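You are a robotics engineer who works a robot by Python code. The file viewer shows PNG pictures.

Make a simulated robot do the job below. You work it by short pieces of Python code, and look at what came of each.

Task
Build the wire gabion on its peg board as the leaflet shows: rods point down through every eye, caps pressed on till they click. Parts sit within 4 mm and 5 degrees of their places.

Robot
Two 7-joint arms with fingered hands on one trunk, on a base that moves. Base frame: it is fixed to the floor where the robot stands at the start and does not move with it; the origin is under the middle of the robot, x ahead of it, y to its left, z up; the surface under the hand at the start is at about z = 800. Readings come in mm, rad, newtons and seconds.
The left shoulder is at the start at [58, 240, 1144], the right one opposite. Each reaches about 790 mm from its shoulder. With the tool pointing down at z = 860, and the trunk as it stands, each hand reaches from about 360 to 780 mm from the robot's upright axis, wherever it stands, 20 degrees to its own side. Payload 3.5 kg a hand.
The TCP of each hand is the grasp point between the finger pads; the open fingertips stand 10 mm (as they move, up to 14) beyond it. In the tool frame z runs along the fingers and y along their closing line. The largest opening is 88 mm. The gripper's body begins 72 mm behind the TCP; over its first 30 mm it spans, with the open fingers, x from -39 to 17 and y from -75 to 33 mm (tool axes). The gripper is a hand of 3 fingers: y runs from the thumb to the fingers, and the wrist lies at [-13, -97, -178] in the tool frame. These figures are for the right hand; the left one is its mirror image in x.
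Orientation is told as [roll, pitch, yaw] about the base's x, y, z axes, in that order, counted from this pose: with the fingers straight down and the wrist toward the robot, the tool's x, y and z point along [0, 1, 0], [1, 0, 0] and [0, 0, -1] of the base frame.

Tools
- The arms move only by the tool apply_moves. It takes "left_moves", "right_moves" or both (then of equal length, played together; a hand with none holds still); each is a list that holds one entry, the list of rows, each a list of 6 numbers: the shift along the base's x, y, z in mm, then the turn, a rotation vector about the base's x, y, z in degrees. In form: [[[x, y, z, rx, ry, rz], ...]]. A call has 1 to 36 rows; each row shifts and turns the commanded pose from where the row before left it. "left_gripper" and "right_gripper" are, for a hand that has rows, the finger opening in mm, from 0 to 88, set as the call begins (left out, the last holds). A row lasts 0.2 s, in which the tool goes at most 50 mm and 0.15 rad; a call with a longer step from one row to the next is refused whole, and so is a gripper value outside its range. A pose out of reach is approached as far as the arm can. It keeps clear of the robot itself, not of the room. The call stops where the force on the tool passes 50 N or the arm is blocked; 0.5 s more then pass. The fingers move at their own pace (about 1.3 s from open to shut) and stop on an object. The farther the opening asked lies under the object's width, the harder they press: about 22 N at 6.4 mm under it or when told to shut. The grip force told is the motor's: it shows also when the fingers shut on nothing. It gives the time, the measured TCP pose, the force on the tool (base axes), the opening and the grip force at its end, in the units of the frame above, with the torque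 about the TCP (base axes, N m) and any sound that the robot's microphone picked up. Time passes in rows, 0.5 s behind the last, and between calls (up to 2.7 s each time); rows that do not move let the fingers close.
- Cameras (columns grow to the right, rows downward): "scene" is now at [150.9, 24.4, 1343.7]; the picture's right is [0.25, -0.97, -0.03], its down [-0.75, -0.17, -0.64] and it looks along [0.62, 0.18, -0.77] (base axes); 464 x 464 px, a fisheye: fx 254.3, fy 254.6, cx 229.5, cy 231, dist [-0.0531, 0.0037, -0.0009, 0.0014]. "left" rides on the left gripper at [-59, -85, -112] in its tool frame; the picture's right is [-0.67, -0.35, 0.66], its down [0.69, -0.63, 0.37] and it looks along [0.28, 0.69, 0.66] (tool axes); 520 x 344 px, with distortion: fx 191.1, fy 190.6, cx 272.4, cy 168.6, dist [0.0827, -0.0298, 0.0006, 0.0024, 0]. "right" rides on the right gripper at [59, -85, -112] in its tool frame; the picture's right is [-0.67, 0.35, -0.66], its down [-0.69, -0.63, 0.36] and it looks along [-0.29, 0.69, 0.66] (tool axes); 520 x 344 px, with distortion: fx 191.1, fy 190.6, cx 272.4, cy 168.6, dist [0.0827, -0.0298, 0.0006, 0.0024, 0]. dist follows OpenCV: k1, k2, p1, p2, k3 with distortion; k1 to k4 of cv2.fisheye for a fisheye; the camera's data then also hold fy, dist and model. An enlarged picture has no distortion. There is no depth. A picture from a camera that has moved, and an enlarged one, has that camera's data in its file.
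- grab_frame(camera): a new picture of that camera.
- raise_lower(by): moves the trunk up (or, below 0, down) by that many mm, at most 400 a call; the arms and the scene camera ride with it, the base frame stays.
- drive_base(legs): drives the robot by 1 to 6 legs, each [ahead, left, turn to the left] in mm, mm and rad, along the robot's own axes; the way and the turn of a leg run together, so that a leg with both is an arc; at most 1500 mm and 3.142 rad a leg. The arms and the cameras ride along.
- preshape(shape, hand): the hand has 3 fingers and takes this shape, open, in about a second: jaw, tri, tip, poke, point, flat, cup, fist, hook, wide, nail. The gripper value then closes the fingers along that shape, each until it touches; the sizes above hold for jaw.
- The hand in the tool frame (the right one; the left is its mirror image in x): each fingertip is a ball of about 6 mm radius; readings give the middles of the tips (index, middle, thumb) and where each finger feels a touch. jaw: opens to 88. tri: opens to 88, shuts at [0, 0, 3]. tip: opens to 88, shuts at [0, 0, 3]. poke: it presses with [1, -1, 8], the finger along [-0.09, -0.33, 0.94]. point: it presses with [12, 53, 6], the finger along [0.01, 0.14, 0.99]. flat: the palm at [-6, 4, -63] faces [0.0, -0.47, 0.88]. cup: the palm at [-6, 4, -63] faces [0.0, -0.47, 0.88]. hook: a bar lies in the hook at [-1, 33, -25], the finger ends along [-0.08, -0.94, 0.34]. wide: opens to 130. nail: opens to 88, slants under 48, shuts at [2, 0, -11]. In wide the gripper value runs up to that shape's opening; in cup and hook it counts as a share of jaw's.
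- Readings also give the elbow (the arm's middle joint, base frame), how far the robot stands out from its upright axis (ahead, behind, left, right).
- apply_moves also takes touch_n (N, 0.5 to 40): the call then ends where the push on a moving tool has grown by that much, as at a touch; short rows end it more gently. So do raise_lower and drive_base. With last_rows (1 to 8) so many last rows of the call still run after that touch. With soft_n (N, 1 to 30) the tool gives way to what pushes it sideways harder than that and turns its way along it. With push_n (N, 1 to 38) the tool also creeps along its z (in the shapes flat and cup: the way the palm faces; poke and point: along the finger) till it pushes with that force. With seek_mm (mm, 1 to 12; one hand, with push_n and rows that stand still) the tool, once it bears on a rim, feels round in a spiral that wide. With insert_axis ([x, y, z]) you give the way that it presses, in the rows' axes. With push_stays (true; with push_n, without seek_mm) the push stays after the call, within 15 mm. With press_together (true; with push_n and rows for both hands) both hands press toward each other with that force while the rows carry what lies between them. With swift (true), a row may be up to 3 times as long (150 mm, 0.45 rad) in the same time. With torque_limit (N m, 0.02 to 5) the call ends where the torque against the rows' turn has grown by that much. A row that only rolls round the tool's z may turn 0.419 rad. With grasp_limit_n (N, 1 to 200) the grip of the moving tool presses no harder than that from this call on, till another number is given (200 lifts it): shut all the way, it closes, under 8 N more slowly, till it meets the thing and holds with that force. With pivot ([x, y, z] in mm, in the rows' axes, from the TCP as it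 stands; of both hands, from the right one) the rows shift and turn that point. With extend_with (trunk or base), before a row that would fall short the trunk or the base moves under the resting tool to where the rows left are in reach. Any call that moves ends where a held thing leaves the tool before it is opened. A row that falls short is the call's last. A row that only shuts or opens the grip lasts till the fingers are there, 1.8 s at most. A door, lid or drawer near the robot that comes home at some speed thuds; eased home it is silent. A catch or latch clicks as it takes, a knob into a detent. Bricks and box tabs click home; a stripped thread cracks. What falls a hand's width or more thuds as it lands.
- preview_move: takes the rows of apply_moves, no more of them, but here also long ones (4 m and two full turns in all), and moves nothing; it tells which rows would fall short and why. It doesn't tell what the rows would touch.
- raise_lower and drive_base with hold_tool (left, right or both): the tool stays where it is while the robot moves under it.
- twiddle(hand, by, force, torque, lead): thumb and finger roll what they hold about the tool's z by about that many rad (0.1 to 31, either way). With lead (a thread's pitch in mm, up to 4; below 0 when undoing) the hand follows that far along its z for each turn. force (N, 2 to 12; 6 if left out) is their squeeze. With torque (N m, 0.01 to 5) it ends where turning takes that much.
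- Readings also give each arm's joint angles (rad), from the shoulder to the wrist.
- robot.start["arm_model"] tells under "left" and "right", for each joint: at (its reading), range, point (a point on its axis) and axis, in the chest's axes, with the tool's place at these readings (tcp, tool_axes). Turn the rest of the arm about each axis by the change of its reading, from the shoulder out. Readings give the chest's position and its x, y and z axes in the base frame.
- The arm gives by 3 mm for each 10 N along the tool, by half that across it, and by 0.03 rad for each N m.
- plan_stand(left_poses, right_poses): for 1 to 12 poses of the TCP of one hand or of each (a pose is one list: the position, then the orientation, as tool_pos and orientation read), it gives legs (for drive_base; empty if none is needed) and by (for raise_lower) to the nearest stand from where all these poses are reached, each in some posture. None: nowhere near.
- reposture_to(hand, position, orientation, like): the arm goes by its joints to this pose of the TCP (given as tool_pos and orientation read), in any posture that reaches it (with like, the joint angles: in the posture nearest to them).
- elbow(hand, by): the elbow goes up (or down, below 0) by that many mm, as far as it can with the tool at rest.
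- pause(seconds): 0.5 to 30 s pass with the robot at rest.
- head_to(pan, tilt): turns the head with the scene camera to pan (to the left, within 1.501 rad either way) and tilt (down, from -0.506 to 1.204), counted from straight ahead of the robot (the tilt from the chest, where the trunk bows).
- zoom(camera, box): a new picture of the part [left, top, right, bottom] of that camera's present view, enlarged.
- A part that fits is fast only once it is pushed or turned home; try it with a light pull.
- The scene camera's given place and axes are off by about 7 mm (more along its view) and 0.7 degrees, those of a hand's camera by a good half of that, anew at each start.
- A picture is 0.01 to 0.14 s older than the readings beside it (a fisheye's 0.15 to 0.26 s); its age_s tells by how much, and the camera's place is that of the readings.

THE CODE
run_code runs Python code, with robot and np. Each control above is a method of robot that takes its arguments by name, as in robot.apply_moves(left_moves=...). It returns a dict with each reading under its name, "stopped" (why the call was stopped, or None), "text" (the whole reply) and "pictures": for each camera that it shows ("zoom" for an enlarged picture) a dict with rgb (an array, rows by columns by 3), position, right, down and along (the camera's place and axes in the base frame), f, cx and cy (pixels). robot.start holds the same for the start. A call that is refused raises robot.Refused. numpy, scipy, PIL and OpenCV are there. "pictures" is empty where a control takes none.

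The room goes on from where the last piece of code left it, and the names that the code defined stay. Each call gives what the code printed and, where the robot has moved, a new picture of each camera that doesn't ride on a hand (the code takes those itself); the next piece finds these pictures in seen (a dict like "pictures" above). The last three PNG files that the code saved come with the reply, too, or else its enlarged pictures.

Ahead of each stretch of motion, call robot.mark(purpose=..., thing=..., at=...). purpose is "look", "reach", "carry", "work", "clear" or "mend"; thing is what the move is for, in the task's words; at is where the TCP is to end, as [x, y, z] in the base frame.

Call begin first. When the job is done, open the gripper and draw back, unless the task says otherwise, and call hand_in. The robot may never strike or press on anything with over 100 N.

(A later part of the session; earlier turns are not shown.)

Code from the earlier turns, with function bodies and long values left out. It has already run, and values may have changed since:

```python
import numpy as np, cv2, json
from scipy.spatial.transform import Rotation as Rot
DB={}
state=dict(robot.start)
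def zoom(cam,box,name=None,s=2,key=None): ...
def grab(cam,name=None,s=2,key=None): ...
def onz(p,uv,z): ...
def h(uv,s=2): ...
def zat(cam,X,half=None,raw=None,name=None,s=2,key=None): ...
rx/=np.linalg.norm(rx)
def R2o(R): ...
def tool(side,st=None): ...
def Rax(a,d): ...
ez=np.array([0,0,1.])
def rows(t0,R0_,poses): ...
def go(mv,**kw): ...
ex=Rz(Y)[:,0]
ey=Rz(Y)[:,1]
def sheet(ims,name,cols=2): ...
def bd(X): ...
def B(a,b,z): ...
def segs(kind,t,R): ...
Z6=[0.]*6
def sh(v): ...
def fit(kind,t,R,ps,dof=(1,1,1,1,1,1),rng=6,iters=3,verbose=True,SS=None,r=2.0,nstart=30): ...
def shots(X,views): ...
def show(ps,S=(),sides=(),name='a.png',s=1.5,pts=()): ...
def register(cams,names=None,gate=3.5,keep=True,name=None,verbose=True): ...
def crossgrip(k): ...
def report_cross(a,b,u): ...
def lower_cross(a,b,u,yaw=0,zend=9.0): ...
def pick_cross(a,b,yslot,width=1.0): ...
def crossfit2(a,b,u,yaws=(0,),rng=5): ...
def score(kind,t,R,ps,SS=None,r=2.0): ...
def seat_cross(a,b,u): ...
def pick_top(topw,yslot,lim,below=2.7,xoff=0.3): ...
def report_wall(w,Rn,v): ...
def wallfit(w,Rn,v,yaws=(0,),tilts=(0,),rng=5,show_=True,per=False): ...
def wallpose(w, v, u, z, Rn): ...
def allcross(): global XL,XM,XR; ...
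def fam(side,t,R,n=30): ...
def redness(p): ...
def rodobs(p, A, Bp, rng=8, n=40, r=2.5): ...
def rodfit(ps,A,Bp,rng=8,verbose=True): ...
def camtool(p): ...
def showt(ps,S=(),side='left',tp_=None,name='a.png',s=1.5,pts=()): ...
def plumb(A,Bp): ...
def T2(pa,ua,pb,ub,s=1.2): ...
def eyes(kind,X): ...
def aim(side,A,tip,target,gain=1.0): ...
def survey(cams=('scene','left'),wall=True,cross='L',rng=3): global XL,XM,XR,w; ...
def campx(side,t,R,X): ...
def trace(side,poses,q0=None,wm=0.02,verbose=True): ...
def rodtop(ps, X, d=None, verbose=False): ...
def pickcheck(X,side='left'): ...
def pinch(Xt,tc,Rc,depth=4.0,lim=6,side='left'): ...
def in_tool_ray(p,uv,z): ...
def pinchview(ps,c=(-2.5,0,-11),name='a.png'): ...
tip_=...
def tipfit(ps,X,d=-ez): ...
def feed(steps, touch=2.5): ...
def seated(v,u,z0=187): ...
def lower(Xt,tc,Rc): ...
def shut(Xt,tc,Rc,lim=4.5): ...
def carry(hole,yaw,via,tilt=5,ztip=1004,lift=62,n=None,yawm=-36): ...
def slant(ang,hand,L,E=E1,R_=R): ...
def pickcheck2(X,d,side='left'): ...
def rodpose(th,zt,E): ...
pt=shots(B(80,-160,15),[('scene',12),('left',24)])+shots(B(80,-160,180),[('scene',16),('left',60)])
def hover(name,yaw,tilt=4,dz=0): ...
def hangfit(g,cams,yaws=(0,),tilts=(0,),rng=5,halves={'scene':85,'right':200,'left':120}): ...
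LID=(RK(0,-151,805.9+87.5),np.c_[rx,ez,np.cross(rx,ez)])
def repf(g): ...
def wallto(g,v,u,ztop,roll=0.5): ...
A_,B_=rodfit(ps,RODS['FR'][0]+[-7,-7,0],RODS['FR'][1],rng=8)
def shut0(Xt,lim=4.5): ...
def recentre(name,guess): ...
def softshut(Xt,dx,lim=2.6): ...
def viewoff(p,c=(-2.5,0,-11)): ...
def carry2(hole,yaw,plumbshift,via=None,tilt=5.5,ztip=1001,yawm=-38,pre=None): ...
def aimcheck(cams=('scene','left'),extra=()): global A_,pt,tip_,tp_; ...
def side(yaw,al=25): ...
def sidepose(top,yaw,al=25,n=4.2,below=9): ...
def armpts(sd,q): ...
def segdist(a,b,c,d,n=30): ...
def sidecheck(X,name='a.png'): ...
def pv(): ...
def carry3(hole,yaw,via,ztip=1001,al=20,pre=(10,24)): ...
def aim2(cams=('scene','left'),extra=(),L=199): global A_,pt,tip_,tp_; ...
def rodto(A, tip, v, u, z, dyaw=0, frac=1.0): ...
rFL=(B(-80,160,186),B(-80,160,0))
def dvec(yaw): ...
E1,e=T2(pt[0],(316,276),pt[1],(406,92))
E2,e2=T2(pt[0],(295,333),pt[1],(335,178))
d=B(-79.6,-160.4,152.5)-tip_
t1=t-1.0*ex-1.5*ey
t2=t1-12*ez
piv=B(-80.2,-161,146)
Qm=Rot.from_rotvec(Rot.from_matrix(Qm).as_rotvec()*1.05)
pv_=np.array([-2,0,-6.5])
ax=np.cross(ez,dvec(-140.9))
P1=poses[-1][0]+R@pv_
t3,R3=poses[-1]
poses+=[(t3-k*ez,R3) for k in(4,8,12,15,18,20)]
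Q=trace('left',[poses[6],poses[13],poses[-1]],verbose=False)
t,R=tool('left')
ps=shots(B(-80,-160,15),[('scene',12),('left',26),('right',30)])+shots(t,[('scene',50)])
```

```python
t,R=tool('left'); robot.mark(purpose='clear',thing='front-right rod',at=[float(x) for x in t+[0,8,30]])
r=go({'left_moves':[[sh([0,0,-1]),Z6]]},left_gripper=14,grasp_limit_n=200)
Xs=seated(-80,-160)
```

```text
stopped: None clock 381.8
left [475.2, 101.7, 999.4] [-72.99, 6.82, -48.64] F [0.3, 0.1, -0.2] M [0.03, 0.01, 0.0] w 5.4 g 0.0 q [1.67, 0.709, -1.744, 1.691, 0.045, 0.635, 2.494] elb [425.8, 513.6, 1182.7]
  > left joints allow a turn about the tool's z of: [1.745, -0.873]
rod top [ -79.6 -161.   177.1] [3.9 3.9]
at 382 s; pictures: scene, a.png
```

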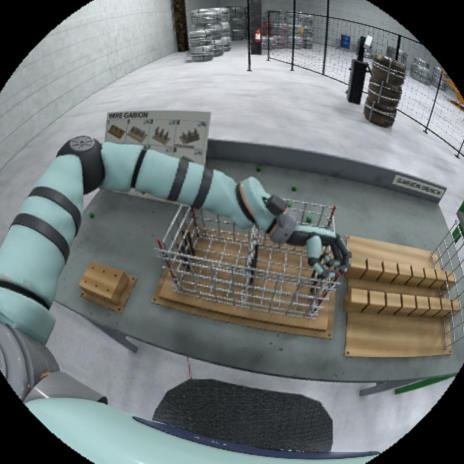

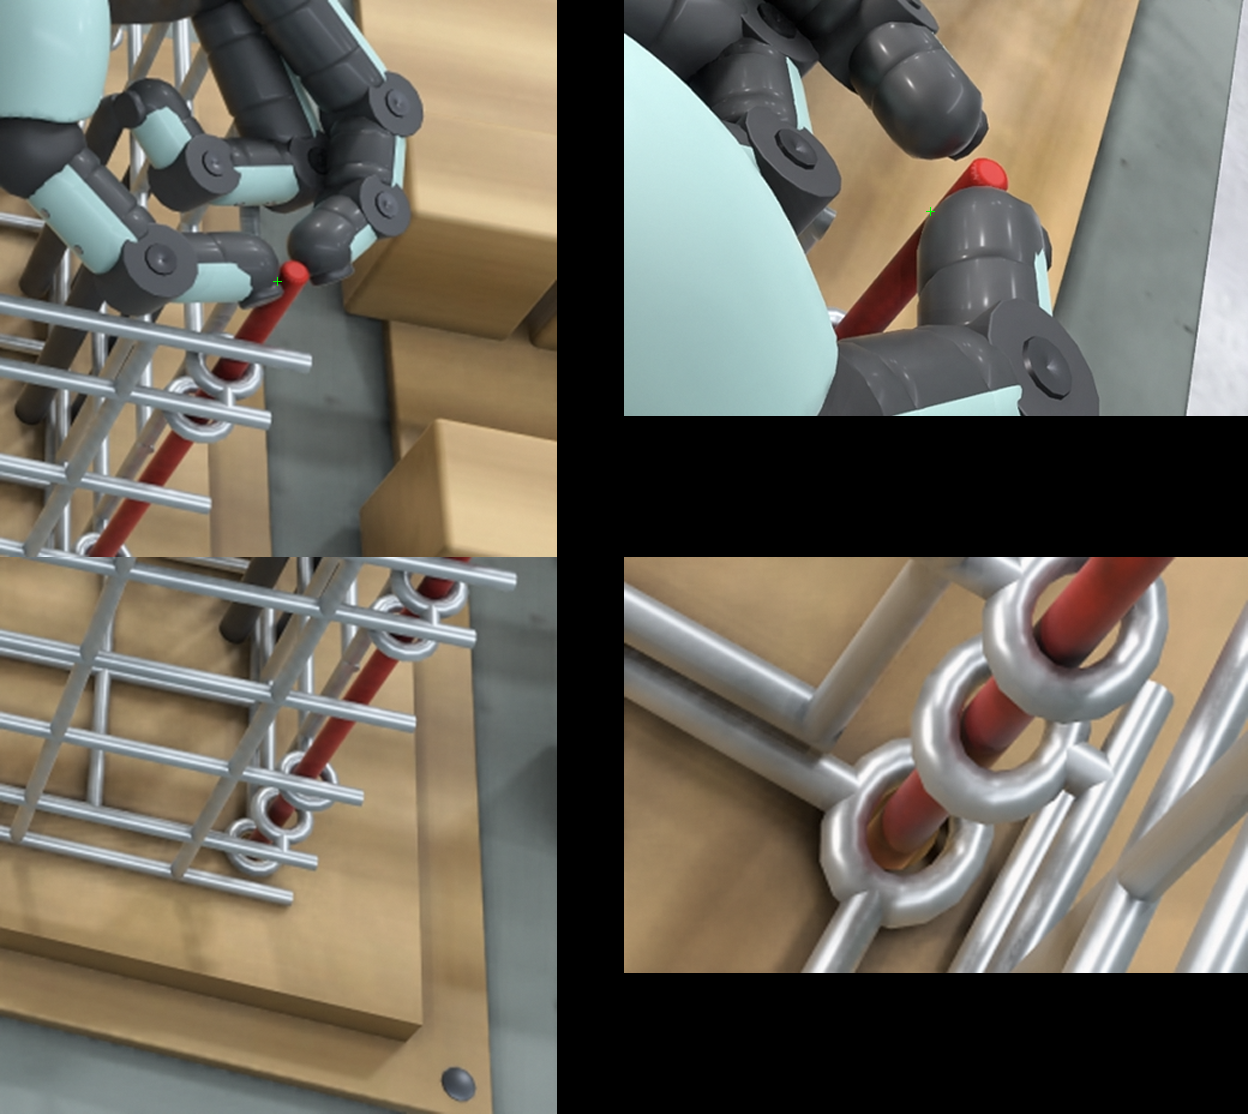

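```python
X=B(-80,-160,187); ps=shots(X-8*ez,[('scene',14),('left',50)]); print(T2(ps[0],(295,271),ps[1],(365,174)))
a=zoom('scene',[110,320,156,366],key='leg0'); b=zoom('scene',[165,345,211,391],key='rod0'); c=zoom('scene',[350,360,430,440],key='leg1'); d_=zoom('scene',[60,280,260,464],key='fl0')
ims=[cv2.resize(np.asarray(x['rgb']),None,fx=1.4,fy=1.4,interpolation=cv2.INTER_CUBIC) for x in (a,b,c,d_)]
sheet(ims,'a.png')
```

```text
(array([ -82.3, -161.4,  186. ]), array([0.2, 0.2]))
at 382 s; pictures: a.png
```

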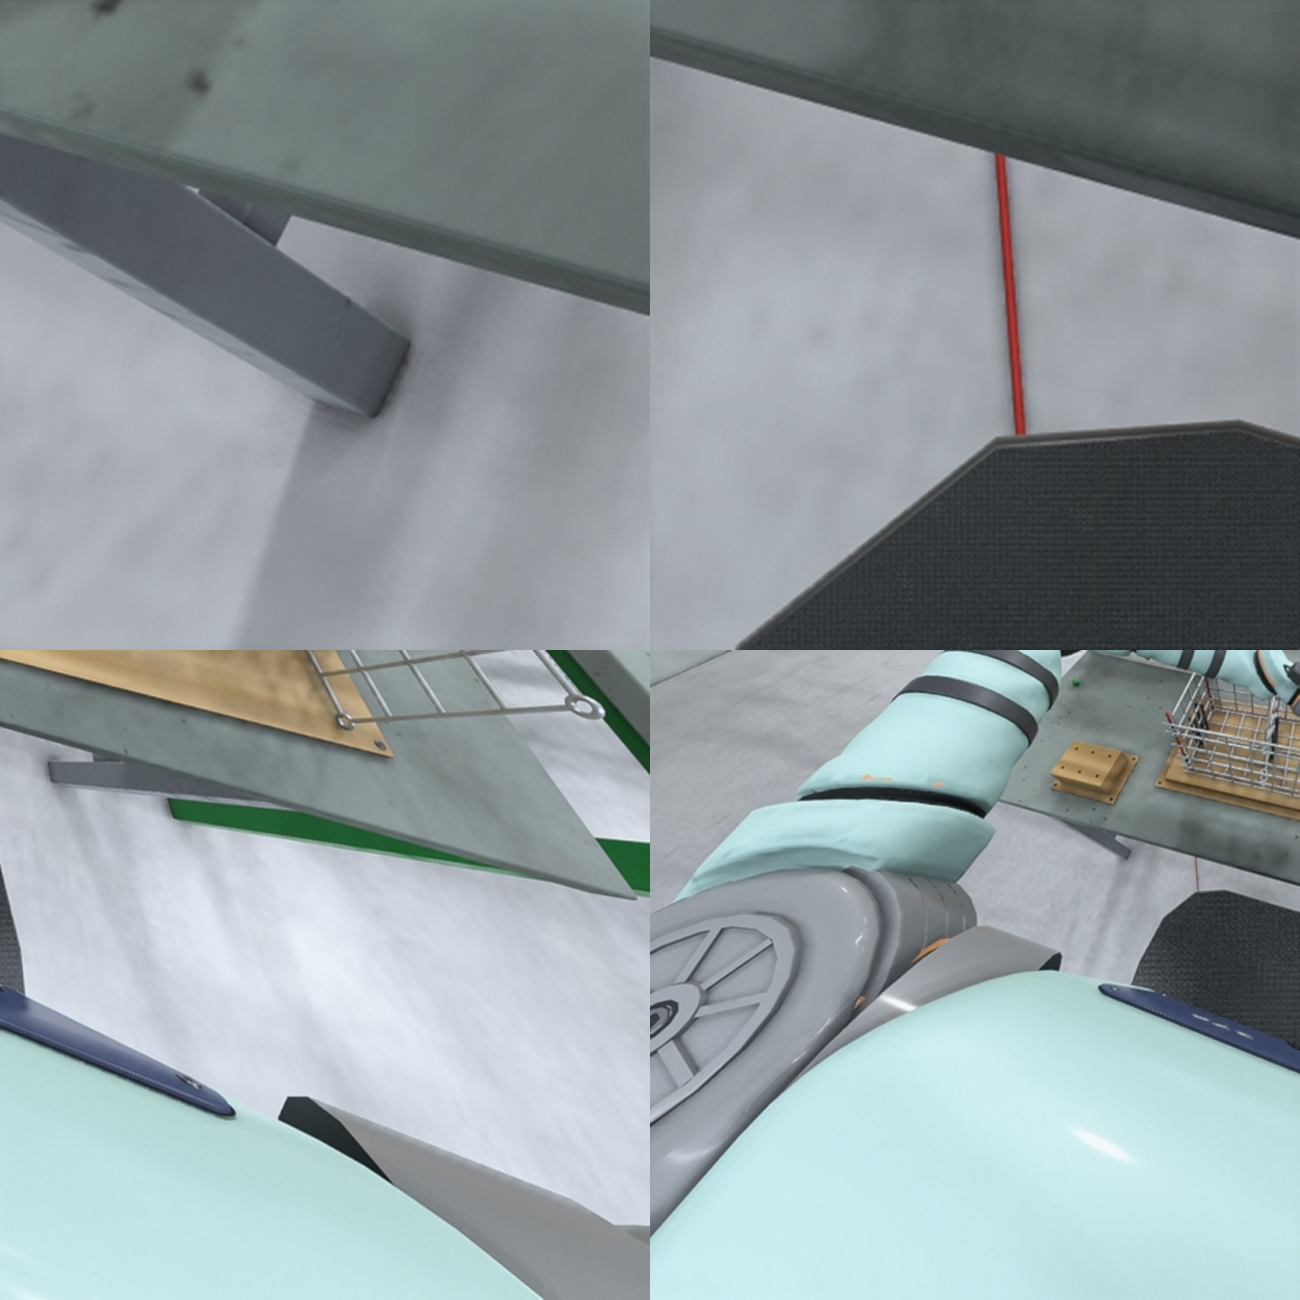

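```python
a=DB['leg0']; print('leg',onz(a,h([[375,417],[410,343],[310,398]],1.4),0).round(0).tolist())
b=DB['rod0']; print('rod',onz(b,h([[1000-650,155],[1020-650,433]],1.4),2.5).round(0).tolist())
c=DB['leg1']; print('right leg',onz(c,h([[50,762-650],[52,783-650]],1.4),0).round(0).tolist(),'green',onz(c,h([[172,818-650]],1.4),0).round(0).tolist(),'table corner',onz(c,h([[636,898-650]],1.4),800).round(0).tolist())
s_=grab('scene'); print('table left corner',onz(s_,np.array([[37,287.]]),800).round(0).tolist())
pr=grab('right','r.png',2); pl=grab('left','l.png',2)
print(state['stands out'],state['robot x, y, heading'])
```

```text
leg [[299.0, 825.0, 0.0], [336.0, 828.0, 0.0], [295.0, 864.0, 0.0]]
rod [[404.0, 544.0, 2.0], [296.0, 480.0, 2.0]]
right leg [[449.0, -436.0, 0.0], [410.0, -436.0, 0.0]] green [[433.0, -682.0, 0.0]] table corner [[388.0, -501.0, 800.0]]
table left corner [[270.0, 882.0, 800.0]]
[518.0, 250.0, 385.0, 734.0] [92.3, 165.7, 0.091]
at 382 s; pictures: r.png, l.png
```

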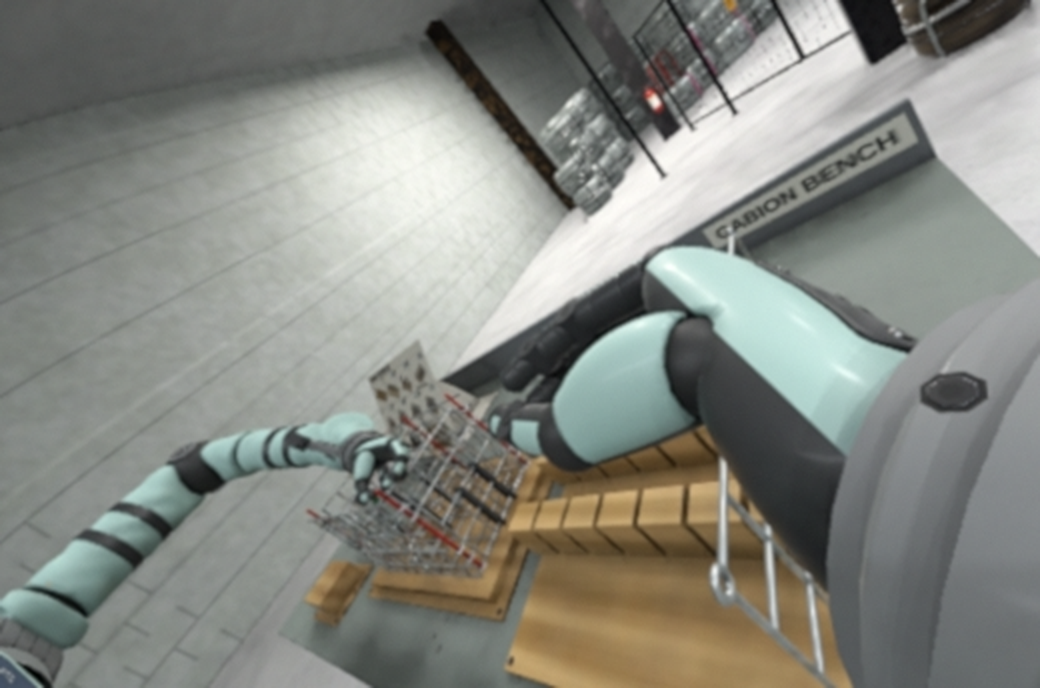

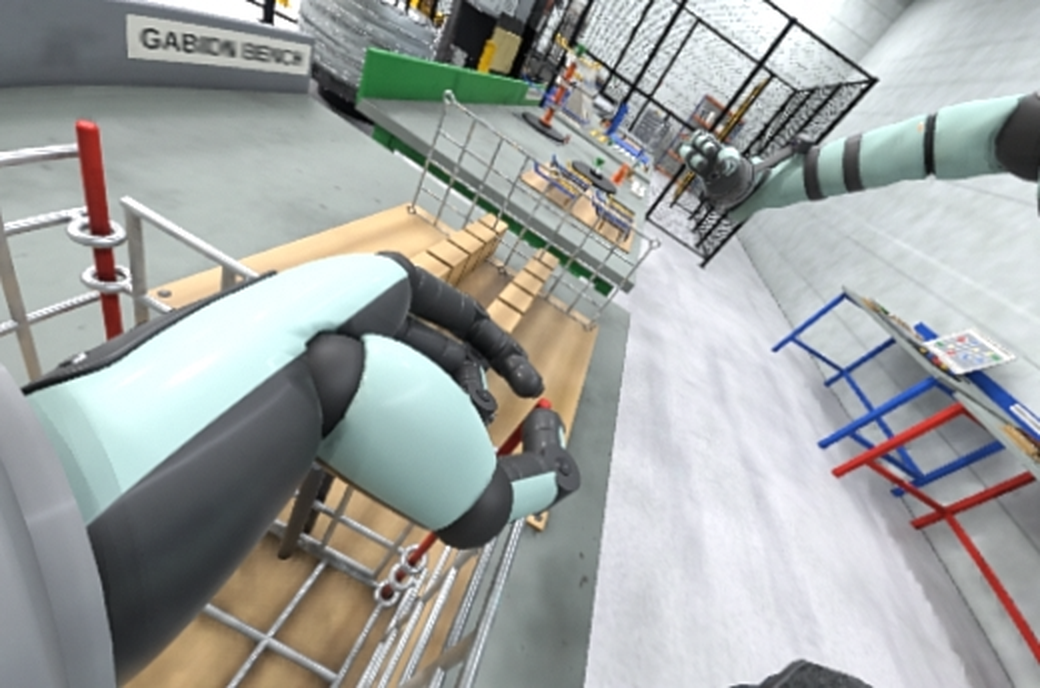

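```python
seenk={}
for k,p in DB.items():
    st=p.get('state',{}); c=st.get('clock')
    if c is None or c>110: continue
    key=(c,)
    if key not in seenk: seenk[key]=[st.get('right_grip_width'),st.get('right_grasp_force'),st.get('right_shape'),st.get('right_fingertips'),st.get('right_touch'),np.round(st.get('right_tool_pos')).tolist(),np.degrees(st.get('right_orientation')).round(0).tolist(),st.get('left_grip_width'),[]]
    seenk[key][-1].append((k,p['cam'][0]))
for k in sorted(seenk): v=seenk[k]; print(k,v[:-1],len(v[-1]),v[-1][-3:])
```

```text
(0.0,) [87.5, 0.0, 'jaw', [[5.5, 48.3, 2.6], [-9.4, 50.0, 3.0], [0.6, -50.1, 1.3]], None, [341.0, 33.0, 1161.0], [0.0, 0.0, 0.0], 87.5] 60 [('l0base', 'l'), ('l0far', 'l'), ('r0far', 'r')]
(2.2,) [87.5, 0.0, 'jaw', [[5.5, 48.3, 2.6], [-9.4, 50.0, 3.0], [0.6, -50.1, 1.3]], None, [432.0, 231.0, 1161.0], [-0.0, 0.0, 5.0], 87.5] 31 [('z69', 'r'), ('z70', 'r'), ('z71', 'r')]
(9.9,) [87.6, 0.1, 'jaw', [[5.5, 48.3, 2.6], [-9.4, 50.0, 3.0], [0.6, -50.1, 1.3]], None, [560.0, -136.0, 1120.0], [0.0, -0.0, 95.0], 57.3] 44 [('z131', 'l'), ('z132', 'l'), ('z133', 'r')]
(11.8,) [87.6, 0.0, 'jaw', [[5.5, 48.3, 2.6], [-9.4, 50.0, 3.0], [0.6, -50.1, 1.3]], None, [560.0, -136.0, 1120.0], [0.0, -0.0, 95.0], 57.3] 4 [('z135', 'r'), ('z136', 'l'), ('z137', 'l')]
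(14.5,) [87.6, 0.1, 'jaw', [[5.5, 48.3, 2.6], [-9.4, 50.0, 3.0], [0.6, -50.1, 1.3]], None, [559.0, -136.0, 1120.0], [0.0, -0.0, 95.0], 38.0] 4 [('z139', 'r'), ('z140', 'l'), ('z141', 'l')]
(18.4,) [87.6, 0.0, 'jaw', [[5.5, 48.3, 2.6], [-9.4, 50.0, 3.0], [0.6, -50.1, 1.3]], None, [562.0, -137.0, 1119.0], [0.0, -0.0, 95.0], 26.0] 4 [('z143', 'r'), ('z144', 'l'), ('z145', 'l')]
(19.5,) [87.6, 0.0, 'jaw', [[5.5, 48.3, 2.6], [-9.4, 50.0, 3.0], [0.6, -50.1, 1.3]], None, [560.0, -137.0, 1120.0], [0.0, -0.0, 95.0], 26.1] 4 [('z147', 'r'), ('z148', 'l'), ('z149', 'l')]
(21.2,) [87.6, 0.0, 'jaw', [[5.5, 48.3, 2.6], [-9.4, 50.0, 3.0], [0.6, -50.1, 1.3]], None, [560.0, -137.0, 1121.0], [0.0, -0.0, 95.0], 25.8] 4 [('z151', 'r'), ('z152', 'l'), ('z153', 'l')]
(24.9,) [87.6, 0.0, 'jaw', [[5.5, 48.3, 2.6], [-9.4, 50.0, 3.0], [0.6, -50.1, 1.3]], None, [560.0, -137.0, 1121.0], [0.0, -0.0, 95.0], 18.5] 4 [('z155', 'r'), ('z156', 'l'), ('z157', 'l')]
(28.9,) [87.6, 0.0, 'jaw', [[5.5, 48.3, 2.6], [-9.4, 50.0, 3.0], [0.6, -50.1, 1.3]], None, [559.0, -136.0, 1120.0], [0.0, -0.0, 95.0], 18.5] 4 [('z159', 'r'), ('z160', 'l'), ('z161', 'l')]
(30.1,) [87.6, 0.1, 'jaw', [[5.5, 48.3, 2.6], [-9.4, 50.0, 3.0], [0.6, -50.1, 1.3]], None, [559.0, -136.0, 1120.0], [0.0, -0.0, 95.0], 17.9] 34 [('z207', 'r'), ('z208', 'l'), ('z209', 'l')]
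(31.4,) [87.6, 0.1, 'jaw', [[5.5, 48.3, 2.6], [-9.4, 50.0, 3.0], [0.6, -50.1, 1.3]], None, [559.0, -136.0, 1120.0], [0.0, -0.0, 95.0], 17.9] 28 [('z250', 'r'), ('z251', 'l'), ('z252', 'l')]
(34.7,) [87.6, 0.1, 'jaw', [[5.5, 48.3, 2.6], [-9.4, 50.0, 3.0], [0.6, -50.1, 1.3]], None, [559.0, -136.0, 1120.0], [0.0, -0.0, 95.0], 17.9] 27 [('z291', 'r'), ('z292', 'l'), ('z293', 'l')]
(36.0,) [87.6, 0.1, 'jaw', [[5.5, 48.3, 2.6], [-9.4, 50.0, 3.0], [0.6, -50.1, 1.3]], None, [559.0, -136.0, 1120.0], [0.0, -0.0, 95.0], 27.0] 4 [('z295', 'r'), ('z296', 'l'), ('z297', 'l')]
(38.7,) [87.6, 0.0, 'jaw', [[5.5, 48.3, 2.6], [-9.4, 50.0, 3.0], [0.6, -50.1, 1.3]], None, [559.0, -135.0, 1120.0], [0.0, -0.0, 95.0], 48.3] 21 [('z339', 'r'), ('z340', 'l'), ('z341', 'l')]
(41.4,) [87.6, 0.0, 'jaw', [[5.5, 48.3, 2.6], [-9.4, 50.0, 3.0], [0.6, -50.1, 1.3]], None, [560.0, -136.0, 1120.0], [0.0, -0.0, 95.0], 22.4] 47 [('z413', 'r'), ('z414', 's'), ('z415', 's')]
(44.8,) [87.6, 0.1, 'jaw', [[5.5, 48.3, 2.6], [-9.4, 50.0, 3.0], [0.6, -50.1, 1.3]], None, [560.0, -135.0, 1120.0], [0.0, -0.0, 95.0], 0.0] 19 [('z440', 's'), ('z441', 's'), ('z442', 's')]
(48.9,) [87.6, 0.1, 'jaw', [[5.5, 48.3, 2.6], [-9.4, 50.0, 3.0], [0.6, -50.1, 1.3]], None, [560.0, -136.0, 1119.0], [0.0, -0.0, 95.0], 6.5] 23 [('z470', 's'), ('z471', 'r'), ('z472', 'l')]
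(53.0,) [20.1, 0.2, 'jaw', [[5.0, 15.8, 2.3], [-9.1, 15.8, 2.5], [-0.3, -15.2, 2.8]], None, [587.0, -66.0, 990.0], [0.0, -0.0, 95.0], 21.5] 25 [('z501', 's'), ('z502', 'r'), ('z503', 'l')]
(57.4,) [0.2, 7.1, 'jaw', [[4.6, 3.3, 3.2], [-10.3, 0.6, 2.7], [1.8, -3.3, 1.5]], [[5.5, 1.6, -3.3], [-6.7, 1.4, -0.4], [0.8, -0.8, -3.3]], [585.0, -66.0, 992.0], [0.0, -0.0, 95.0], 21.5] 4 [('z505', 'r'), ('z506', 'l'), ('z507', 'r')]
(62.4,) [0.2, 8.1, 'jaw', [[4.1, -0.1, 2.9], [-8.6, 1.1, 3.1], [0.3, -3.1, 1.6]], [[1.9, 0.6, -2.0], [-6.0, 0.6, 2.1], [-1.0, -2.7, -0.8]], [534.0, 431.0, 1078.0], [0.0, 0.0, 94.0], 21.5] 39 [('z560', 'l'), ('z561', 's'), ('z562', 'r')]
(64.1,) [0.2, 8.0, 'jaw', [[4.1, -0.1, 2.9], [-8.6, 1.1, 3.1], [0.3, -3.1, 1.6]], [[2.7, 0.5, -1.8], [-6.3, 1.0, 1.4], [-0.4, -3.0, -0.5]], [530.0, 433.0, 1070.0], [-3.0, 2.0, 75.0], 21.5] 19 [('z587', 's'), ('z588', 'r'), ('z589', 'l')]
(68.6,) [0.2, 8.2, 'jaw', [[4.1, -0.1, 2.9], [-8.6, 1.1, 3.1], [0.3, -3.1, 1.6]], [[2.9, -0.9, -2.9], [-6.1, 0.1, 2.3], [0.1, -2.9, -1.0]], [530.0, 434.0, 981.0], [-3.0, 2.0, 80.0], 21.5] 20 [('z614', 's'), ('z615', 'r'), ('z616', 'l')]
(69.7,) [0.2, 8.2, 'jaw', [[4.1, -0.1, 2.9], [-8.6, 1.1, 3.1], [0.3, -3.1, 1.6]], [[2.0, -1.2, -2.9], [-5.5, 0.1, 2.5], [0.0, -3.2, -0.9]], [530.0, 434.0, 978.0], [-4.0, 2.0, 78.0], 21.5] 20 [('z641', 's'), ('z642', 'r'), ('z643', 'l')]
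(70.6,) [0.2, 8.2, 'jaw', [[4.1, -0.1, 2.9], [-9.3, 1.5, 2.7], [0.3, -3.1, 1.6]], [[2.5, -0.8, -3.0], [-6.0, -0.6, 3.2], [0.1, -3.5, -1.0]], [530.0, 434.0, 978.0], [-4.0, 2.0, 75.0], 21.5] 18 [('z668', 's'), ('z669', 'r'), ('z670', 'l')]
(76.4,) [18.7, 0.1, 'jaw', [[4.7, 16.5, 3.1], [-9.0, 16.8, 2.1], [-0.6, -17.6, 2.3]], [[2.5, -0.8, -3.0], [-6.0, -0.6, 3.2], [0.1, -3.5, -1.0]], [591.0, -114.0, 991.0], [-0.0, -0.0, 95.0], 21.5] 26 [('z702', 's'), ('z703', 'r'), ('z704', 'l')]
(80.3,) [0.0, 21.9, 'jaw', [[5.0, 2.2, 3.4], [-9.0, 0.9, 1.1], [-0.3, 2.0, -0.5]], [[5.1, 5.9, -9.3], [-5.7, 3.5, 0.3], None], [591.0, -116.0, 990.0], [-0.0, 0.0, 95.0], 21.5] 4 [('z706', 'r'), ('z707', 'l'), ('z708', 'r')]
(81.3,) [0.0, 4.0, 'jaw', [[6.0, 4.0, 3.3], [-9.1, 3.4, 2.6], [1.3, 1.6, 0.5]], [[6.3, 5.0, -8.8], [-4.3, 4.2, 2.3], None], [591.0, -116.0, 990.0], [-0.0, -0.0, 95.0], 21.5] 4 [('z710', 'r'), ('z711', 'l'), ('z712', 'r')]
(85.8,) [0.0, 3.4, 'jaw', [[5.2, 2.1, 2.3], [-9.6, 5.7, 4.6], [-1.1, -2.0, 1.4]], [None, [-6.1, 5.2, 2.0], None], [552.0, 272.0, 1074.0], [-0.0, 0.0, 94.0], 21.5] 21 [('z737', 's'), ('z738', 'r'), ('z739', 'l')]
(88.1,) [0.0, 3.5, 'jaw', [[5.2, 2.1, 2.3], [-9.6, 5.7, 4.6], [-1.1, -2.0, 1.4]], [None, [-6.0, 5.2, 2.7], None], [544.0, 270.0, 1072.0], [-4.0, 0.0, 70.0], 21.5] 22 [('z764', 's'), ('z765', 'r'), ('z766', 'l')]
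(92.8,) [0.0, 2.8, 'jaw', [[5.2, 2.1, 2.3], [-9.6, 5.7, 4.6], [-1.1, -2.0, 1.4]], [None, [-5.8, 5.5, 2.7], None], [549.0, 272.0, 982.0], [-5.0, -0.0, 72.0], 21.5] 19 [('z790', 's'), ('z791', 'r'), ('z792', 'l')]
(93.9,) [0.0, 2.8, 'jaw', [[5.2, 2.1, 2.3], [-9.6, 5.7, 4.6], [-1.1, -2.0, 1.4]], [None, [-4.6, 4.0, 3.2], None], [544.0, 270.0, 978.0], [-5.0, -0.0, 72.0], 21.5] 20 [('z816', 's'), ('z817', 'r'), ('z818', 'l')]
(99.1,) [19.0, 0.0, 'jaw', [[5.0, 16.3, 3.3], [-8.7, 16.1, 2.8], [-0.5, -18.1, 2.5]], [None, [-4.6, 4.0, 3.2], None], [596.0, -161.0, 990.0], [0.0, -0.0, 95.0], 21.5] 25 [('z850', 's'), ('z851', 'r'), ('z852', 'l')]
(102.8,) [0.2, 4.0, 'jaw', [[4.0, 7.0, 2.9], [-9.5, 5.2, 3.8], [0.4, -5.5, 2.6]], [[3.8, 2.0, 3.5], [-9.2, 1.8, 4.1], [-0.4, -1.8, 3.6]], [596.0, -163.0, 991.0], [0.0, -0.0, 95.0], 21.5] 4 [('z854', 'r'), ('z855', 'l'), ('z856', 'r')]
(103.4,) [0.2, 7.1, 'jaw', [[4.6, 6.1, 2.8], [-9.0, 5.2, 2.6], [0.4, -5.5, 2.6]], [[5.0, 1.9, 2.5], [-9.2, 1.6, 2.8], [0.2, -1.9, 2.8]], [596.0, -163.0, 991.0], [0.0, -0.0, 95.0], 21.5] 6 [('z860', 'r'), ('z861', 'l'), ('z862', 's')]
(107.1,) [0.2, 7.3, 'jaw', [[4.6, 6.1, 2.8], [-9.7, 6.3, 2.7], [0.0, -7.4, 3.2]], [[6.1, 1.4, 2.8], [-9.7, 1.7, 3.1], [-0.9, -1.7, 2.3]], [561.0, 114.0, 1086.0], [0.0, -0.0, 96.0], 21.5] 20 [('z888', 's'), ('z889', 'r'), ('z890', 'l')]
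(108.9,) [0.2, 7.1, 'jaw', [[4.6, 6.1, 2.8], [-9.7, 6.3, 2.7], [0.0, -7.4, 3.2]], [[5.4, 1.8, 3.2], [-10.4, 0.9, 2.6], [-1.2, -2.6, 3.2]], [561.0, 114.0, 1082.0], [0.0, -0.0, 102.0], 21.5] 21 [('z916', 's'), ('z917', 'r'), ('z918', 'l')]
at 382 s; pictures: none, as the robot has not moved
```

```python
seenk={}
for k,p in DB.items():
    st=p.get('state',{}); c=st.get('clock')
    if c is None or c>46 or c<9: continue
    if c not in seenk: seenk[c]=[st.get('left_grip_width'),st.get('left_grasp_force'),st.get('left_shape'),st.get('left_fingertips'),st.get('left_touch'),np.round(st.get('left_tool_pos')).tolist(),np.degrees(st.get('left_orientation')).round(0).tolist(),st.get('left_ft_force'),st.get('left_wrist_torque'),[]]
    seenk[c][-1].append(k)
for k in sorted(seenk): v=seenk[k]; print(k,v[:-1],v[-1][-4:])
ks=['z138','z139','z140','z142','z143','z144','z154','z155','z156','z158','z159','z160']
sheet([np.asarray(DB[k]['rgb']) for k in ks if k in DB],'a.png',cols=3)
```

```text
9.9 [57.3, 0.0, 'jaw', [[-4.9, 33.3, 3.8], [9.5, 34.0, 3.2], [0.1, -35.6, 2.3]], None, [503.0, 60.0, 1020.0], [-90.0, -0.0, 5.0], [-0.9, -0.1, 0.0], [0.06, 0.02, 0.0]] ['z130', 'z131', 'z132', 'z133']
11.8 [57.3, 0.1, 'jaw', [[-4.9, 33.3, 3.8], [9.5, 34.0, 3.2], [0.1, -35.6, 2.3]], None, [520.0, 0.0, 914.0], [-90.0, 0.0, 5.0], [-0.3, -0.8, -0.3], [0.0, 0.01, -0.02]] ['z134', 'z135', 'z136', 'z137']
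14.5 [38.0, 21.6, 'jaw', [[-4.9, 23.4, 2.9], [8.6, 23.8, 2.8], [0.3, -28.2, 2.6]], [[-4.9, 20.2, 2.8], [9.3, 19.9, 2.5], [0.0, -23.4, 3.2]], [524.0, -18.0, 912.0], [-90.0, 0.0, 5.0], [-0.3, 0.0, -0.5], [-0.01, 0.03, -0.01]] ['z138', 'z139', 'z140', 'z141']
18.4 [26.0, 22.4, 'jaw', [[-4.8, 17.6, 3.3], [8.3, 14.5, 1.8], [0.1, -21.4, 1.8]], [[-7.7, 23.9, -9.9], [10.1, 22.6, -7.4], [0.8, -22.6, -8.1]], [526.0, -26.0, 928.0], [-90.0, 1.0, 5.0], [4.9, -11.2, -13.0], [-0.15, 0.33, 0.0]] ['z142', 'z143', 'z144', 'z145']
19.5 [26.1, 22.0, 'jaw', [[-5.3, 17.0, 1.9], [9.1, 13.2, 0.7], [0.4, -19.2, 1.3]], [[-7.7, 23.7, -12.1], [9.5, 22.1, -9.5], [-0.3, -20.7, -10.2]], [527.0, -28.0, 932.0], [-90.0, 1.0, 6.0], [2.0, -3.4, -6.6], [-0.17, 0.24, 0.15]] ['z146', 'z147', 'z148', 'z149']
21.2 [25.8, 22.0, 'jaw', [[-6.0, 15.8, 2.2], [8.3, 10.6, 0.0], [1.7, -16.7, 1.5]], [[-8.5, 23.7, -13.4], [9.8, 23.5, -14.5], [1.4, -20.7, -15.3]], [528.0, -32.0, 950.0], [-90.0, 0.0, 5.0], [0.2, 0.2, -2.4], [-0.08, 0.16, 0.0]] ['z150', 'z151', 'z152', 'z153']
24.9 [18.5, 22.1, 'jaw', [[-3.3, 8.4, -0.2], [9.0, 5.4, -1.1], [0.3, -13.2, -0.4]], [[-6.7, 23.9, -32.4], [11.8, 26.0, -24.2], [0.4, -19.0, -19.0]], [519.0, 170.0, 1027.0], [-20.0, -0.0, -20.0], [-0.4, 1.2, -2.9], [-0.03, 0.21, 0.01]] ['z154', 'z155', 'z156', 'z157']
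28.9 [18.5, 21.9, 'jaw', [[-5.1, 8.6, 1.2], [8.4, 4.6, -0.9], [1.6, -12.3, -0.3]], [[-8.3, 23.4, -32.5], [10.0, 26.0, -25.3], [1.1, -19.0, -19.5]], [521.0, 338.0, 931.0], [19.0, 16.0, -77.0], [0.1, -0.2, -3.0], [0.21, 0.08, -0.04]] ['z158', 'z159', 'z160', 'z161']
30.1 [17.9, 22.0, 'jaw', [[-4.9, 7.9, 1.2], [9.8, 3.3, -1.7], [0.7, -14.1, -0.4]], [[-8.2, 22.4, -32.1], [11.9, 25.4, -25.1], [0.2, -19.4, -19.3]], [522.0, 339.0, 932.0], [19.0, 15.0, -77.0], [0.1, -0.7, -2.3], [0.21, 0.1, -0.01]] ['z206', 'z207', 'z208', 'z209']
31.4 [17.9, 22.0, 'jaw', [[-4.9, 7.9, 1.2], [9.8, 3.3, -1.7], [0.7, -14.1, -0.4]], [[-7.4, 22.9, -32.3], [11.8, 25.7, -24.6], [-0.1, -18.8, -19.1]], [524.0, 341.0, 900.0], [20.0, 14.0, -75.0], [-0.5, 0.9, -2.7], [0.15, 0.09, -0.02]] ['z249', 'z250', 'z251', 'z252']
34.7 [17.9, 22.4, 'jaw', [[-5.8, 9.2, 0.9], [9.8, 3.3, -1.7], [2.2, -13.8, 0.4]], [[-7.2, 22.7, -31.8], [11.9, 26.2, -25.1], [0.4, -18.8, -18.8]], [524.0, 341.0, 832.0], [21.0, 14.0, -75.0], [-0.4, 0.1, -2.2], [0.21, 0.06, -0.01]] ['z290', 'z291', 'z292', 'z293']
36.0 [27.0, 0.1, 'jaw', [[-4.2, 15.5, 2.1], [8.9, 12.0, -0.2], [2.3, -19.1, 1.1]], [[-5.8, 22.3, -24.1], None, None], [521.0, 337.0, 834.0], [10.0, 8.0, -80.0], [-0.6, -1.0, -0.3], [0.04, 0.0, -0.02]] ['z294', 'z295', 'z296', 'z297']
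38.7 [48.3, 0.0, 'jaw', [[-5.5, 30.1, 3.6], [9.7, 31.3, 3.0], [-0.6, -31.5, 2.0]], [None, [3.9, 52.3, -30.9], None], [520.0, 331.0, 829.0], [-0.0, -1.0, -85.0], [0.8, 2.9, -1.5], [-0.02, 0.06, 0.12]] ['z338', 'z339', 'z340', 'z341']
41.4 [22.4, 0.1, 'jaw', [[-4.6, 21.4, 3.6], [9.6, 23.2, 4.6], [0.3, -15.8, 3.1]], [[-7.4, 22.4, 10.7], None, [-4.3, -18.6, 11.1]], [523.0, 331.0, 834.0], [-0.0, 1.0, -85.0], [-0.1, 1.6, 3.8], [0.13, 0.05, 0.01]] ['z412', 'z413', 'z414', 'z415']
44.8 [0.0, 11.6, 'jaw', [[-4.4, -3.9, 1.1], [9.0, 2.0, 1.8], [1.1, 8.6, -0.7]], [[-7.4, 22.4, 10.7], None, [-4.3, -18.6, 11.1]], [466.0, 406.0, 830.0], [-0.0, -0.0, -85.0], [-1.4, 0.4, 0.5], [-0.05, -0.03, 0.01]] ['z439', 'z440', 'z441', 'z442']
at 382 s; pictures: a.png
```

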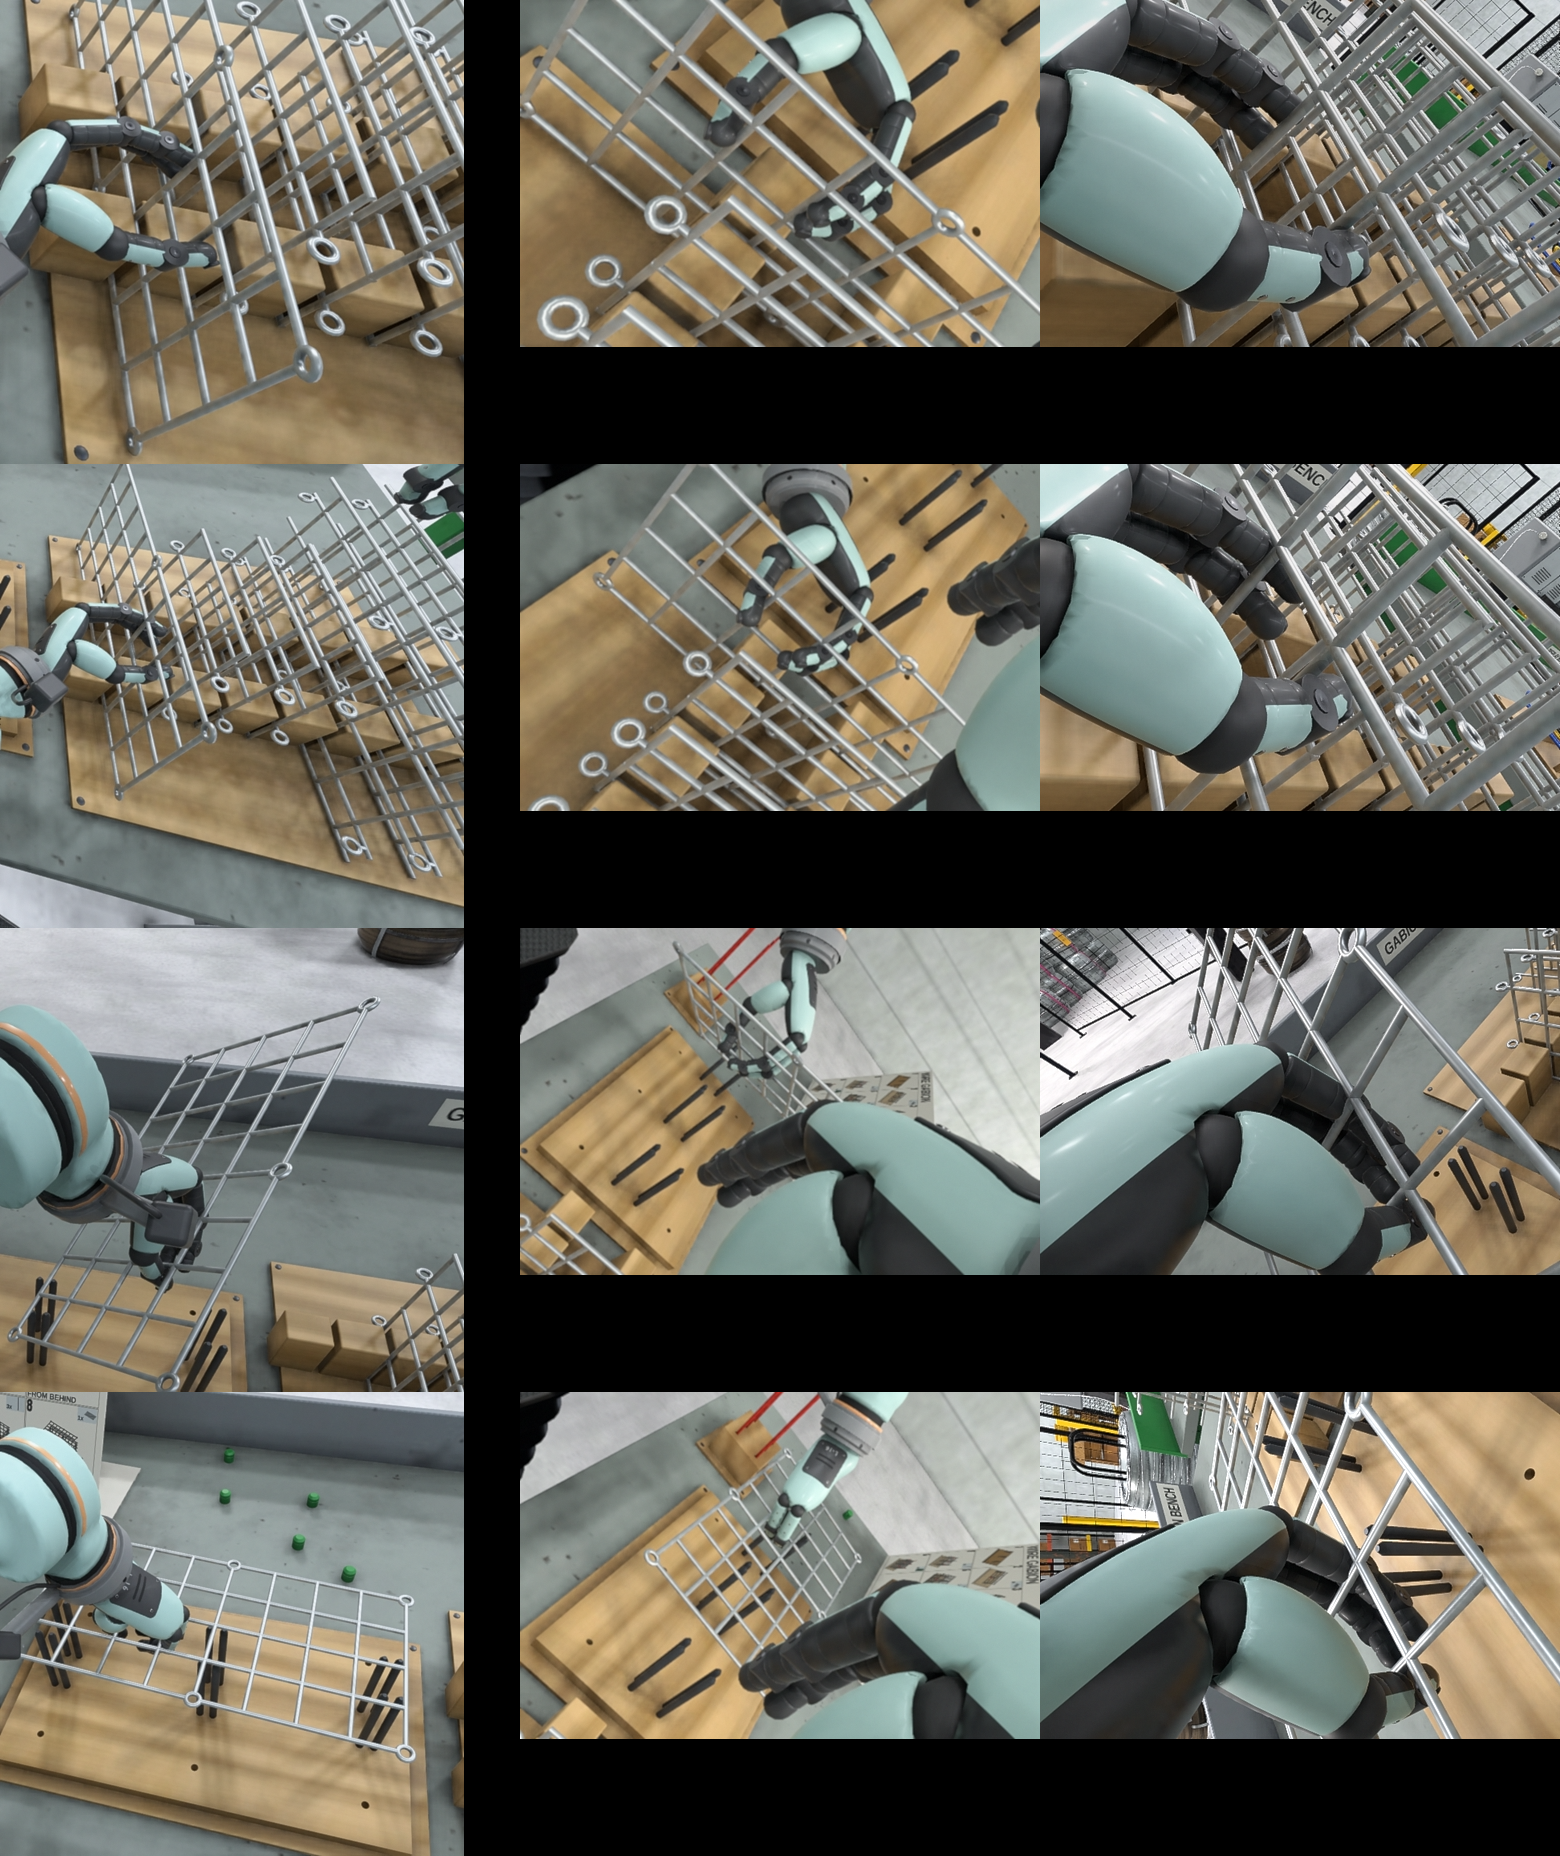

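```python
pl=grab('left'); print('benches behind',onz(pl,h([[772,350],[820,445],[835,472],[912,525]],2),0).round(0).tolist())
register(['scene','left','right'],verbose=True)
ps=shots(LID[0],[('scene',60),('left',90),('right',200)]); ps=[p for p in ps if p is not None]; print(len(ps))
ps.append(zat('right',LID[0]-140*rx+40*ez,half=110)); ps.append(zat('scene',LID[0]-110*rx,half=50))
L2=fit('flat',*LID,ps,rng=3); print(L2[0],np.degrees(Rot.from_matrix(L2[1]@LID[1].T).as_rotvec()),L2[1])
show(ps,segs('flat',*L2),s=1.2)
```

```text
benches behind [[-1395.0, -3782.0, 0.0], [-1526.0, -2477.0, 0.0], [-1564.0, -2244.0, 0.0], [-2158.0, -2264.0, 0.0]]
scene fix [-0.6  0.3 -0.1] [ 0.2 -0.1  0.1] {'sFL': 0.3, 'sFR': 0.2, 'rFL': 0.1, 'rFR': 0.1, 'rBL': 0.1, 'bFL': 0.0, 'bFR': 0.1, 'bBR': 0.1}
left fix [ 0.3  0.9 -0.2] [-0.3  0.  -0.3] {'rBL': 0.0}
right fix [-0.5  1.6 -1.4] [-1.4  0.3  0.1] {'sFL': 0.3, 'sFR': 0.2, 'rFL': 0.2, 'bFL': 0.4, 'bFR': 0.1}
3
fit flat n 593 score 0.217 last step [-0.  0.  0.  0.  0.  0.]
[ 610.6 -313.6  892.9] [ 0.1  0.1 -0.1] [[ 1.   0.   0.1]
 [ 0.1 -0.  -1. ]
 [-0.   1.  -0. ]]
at 382 s; pictures: a.png
```

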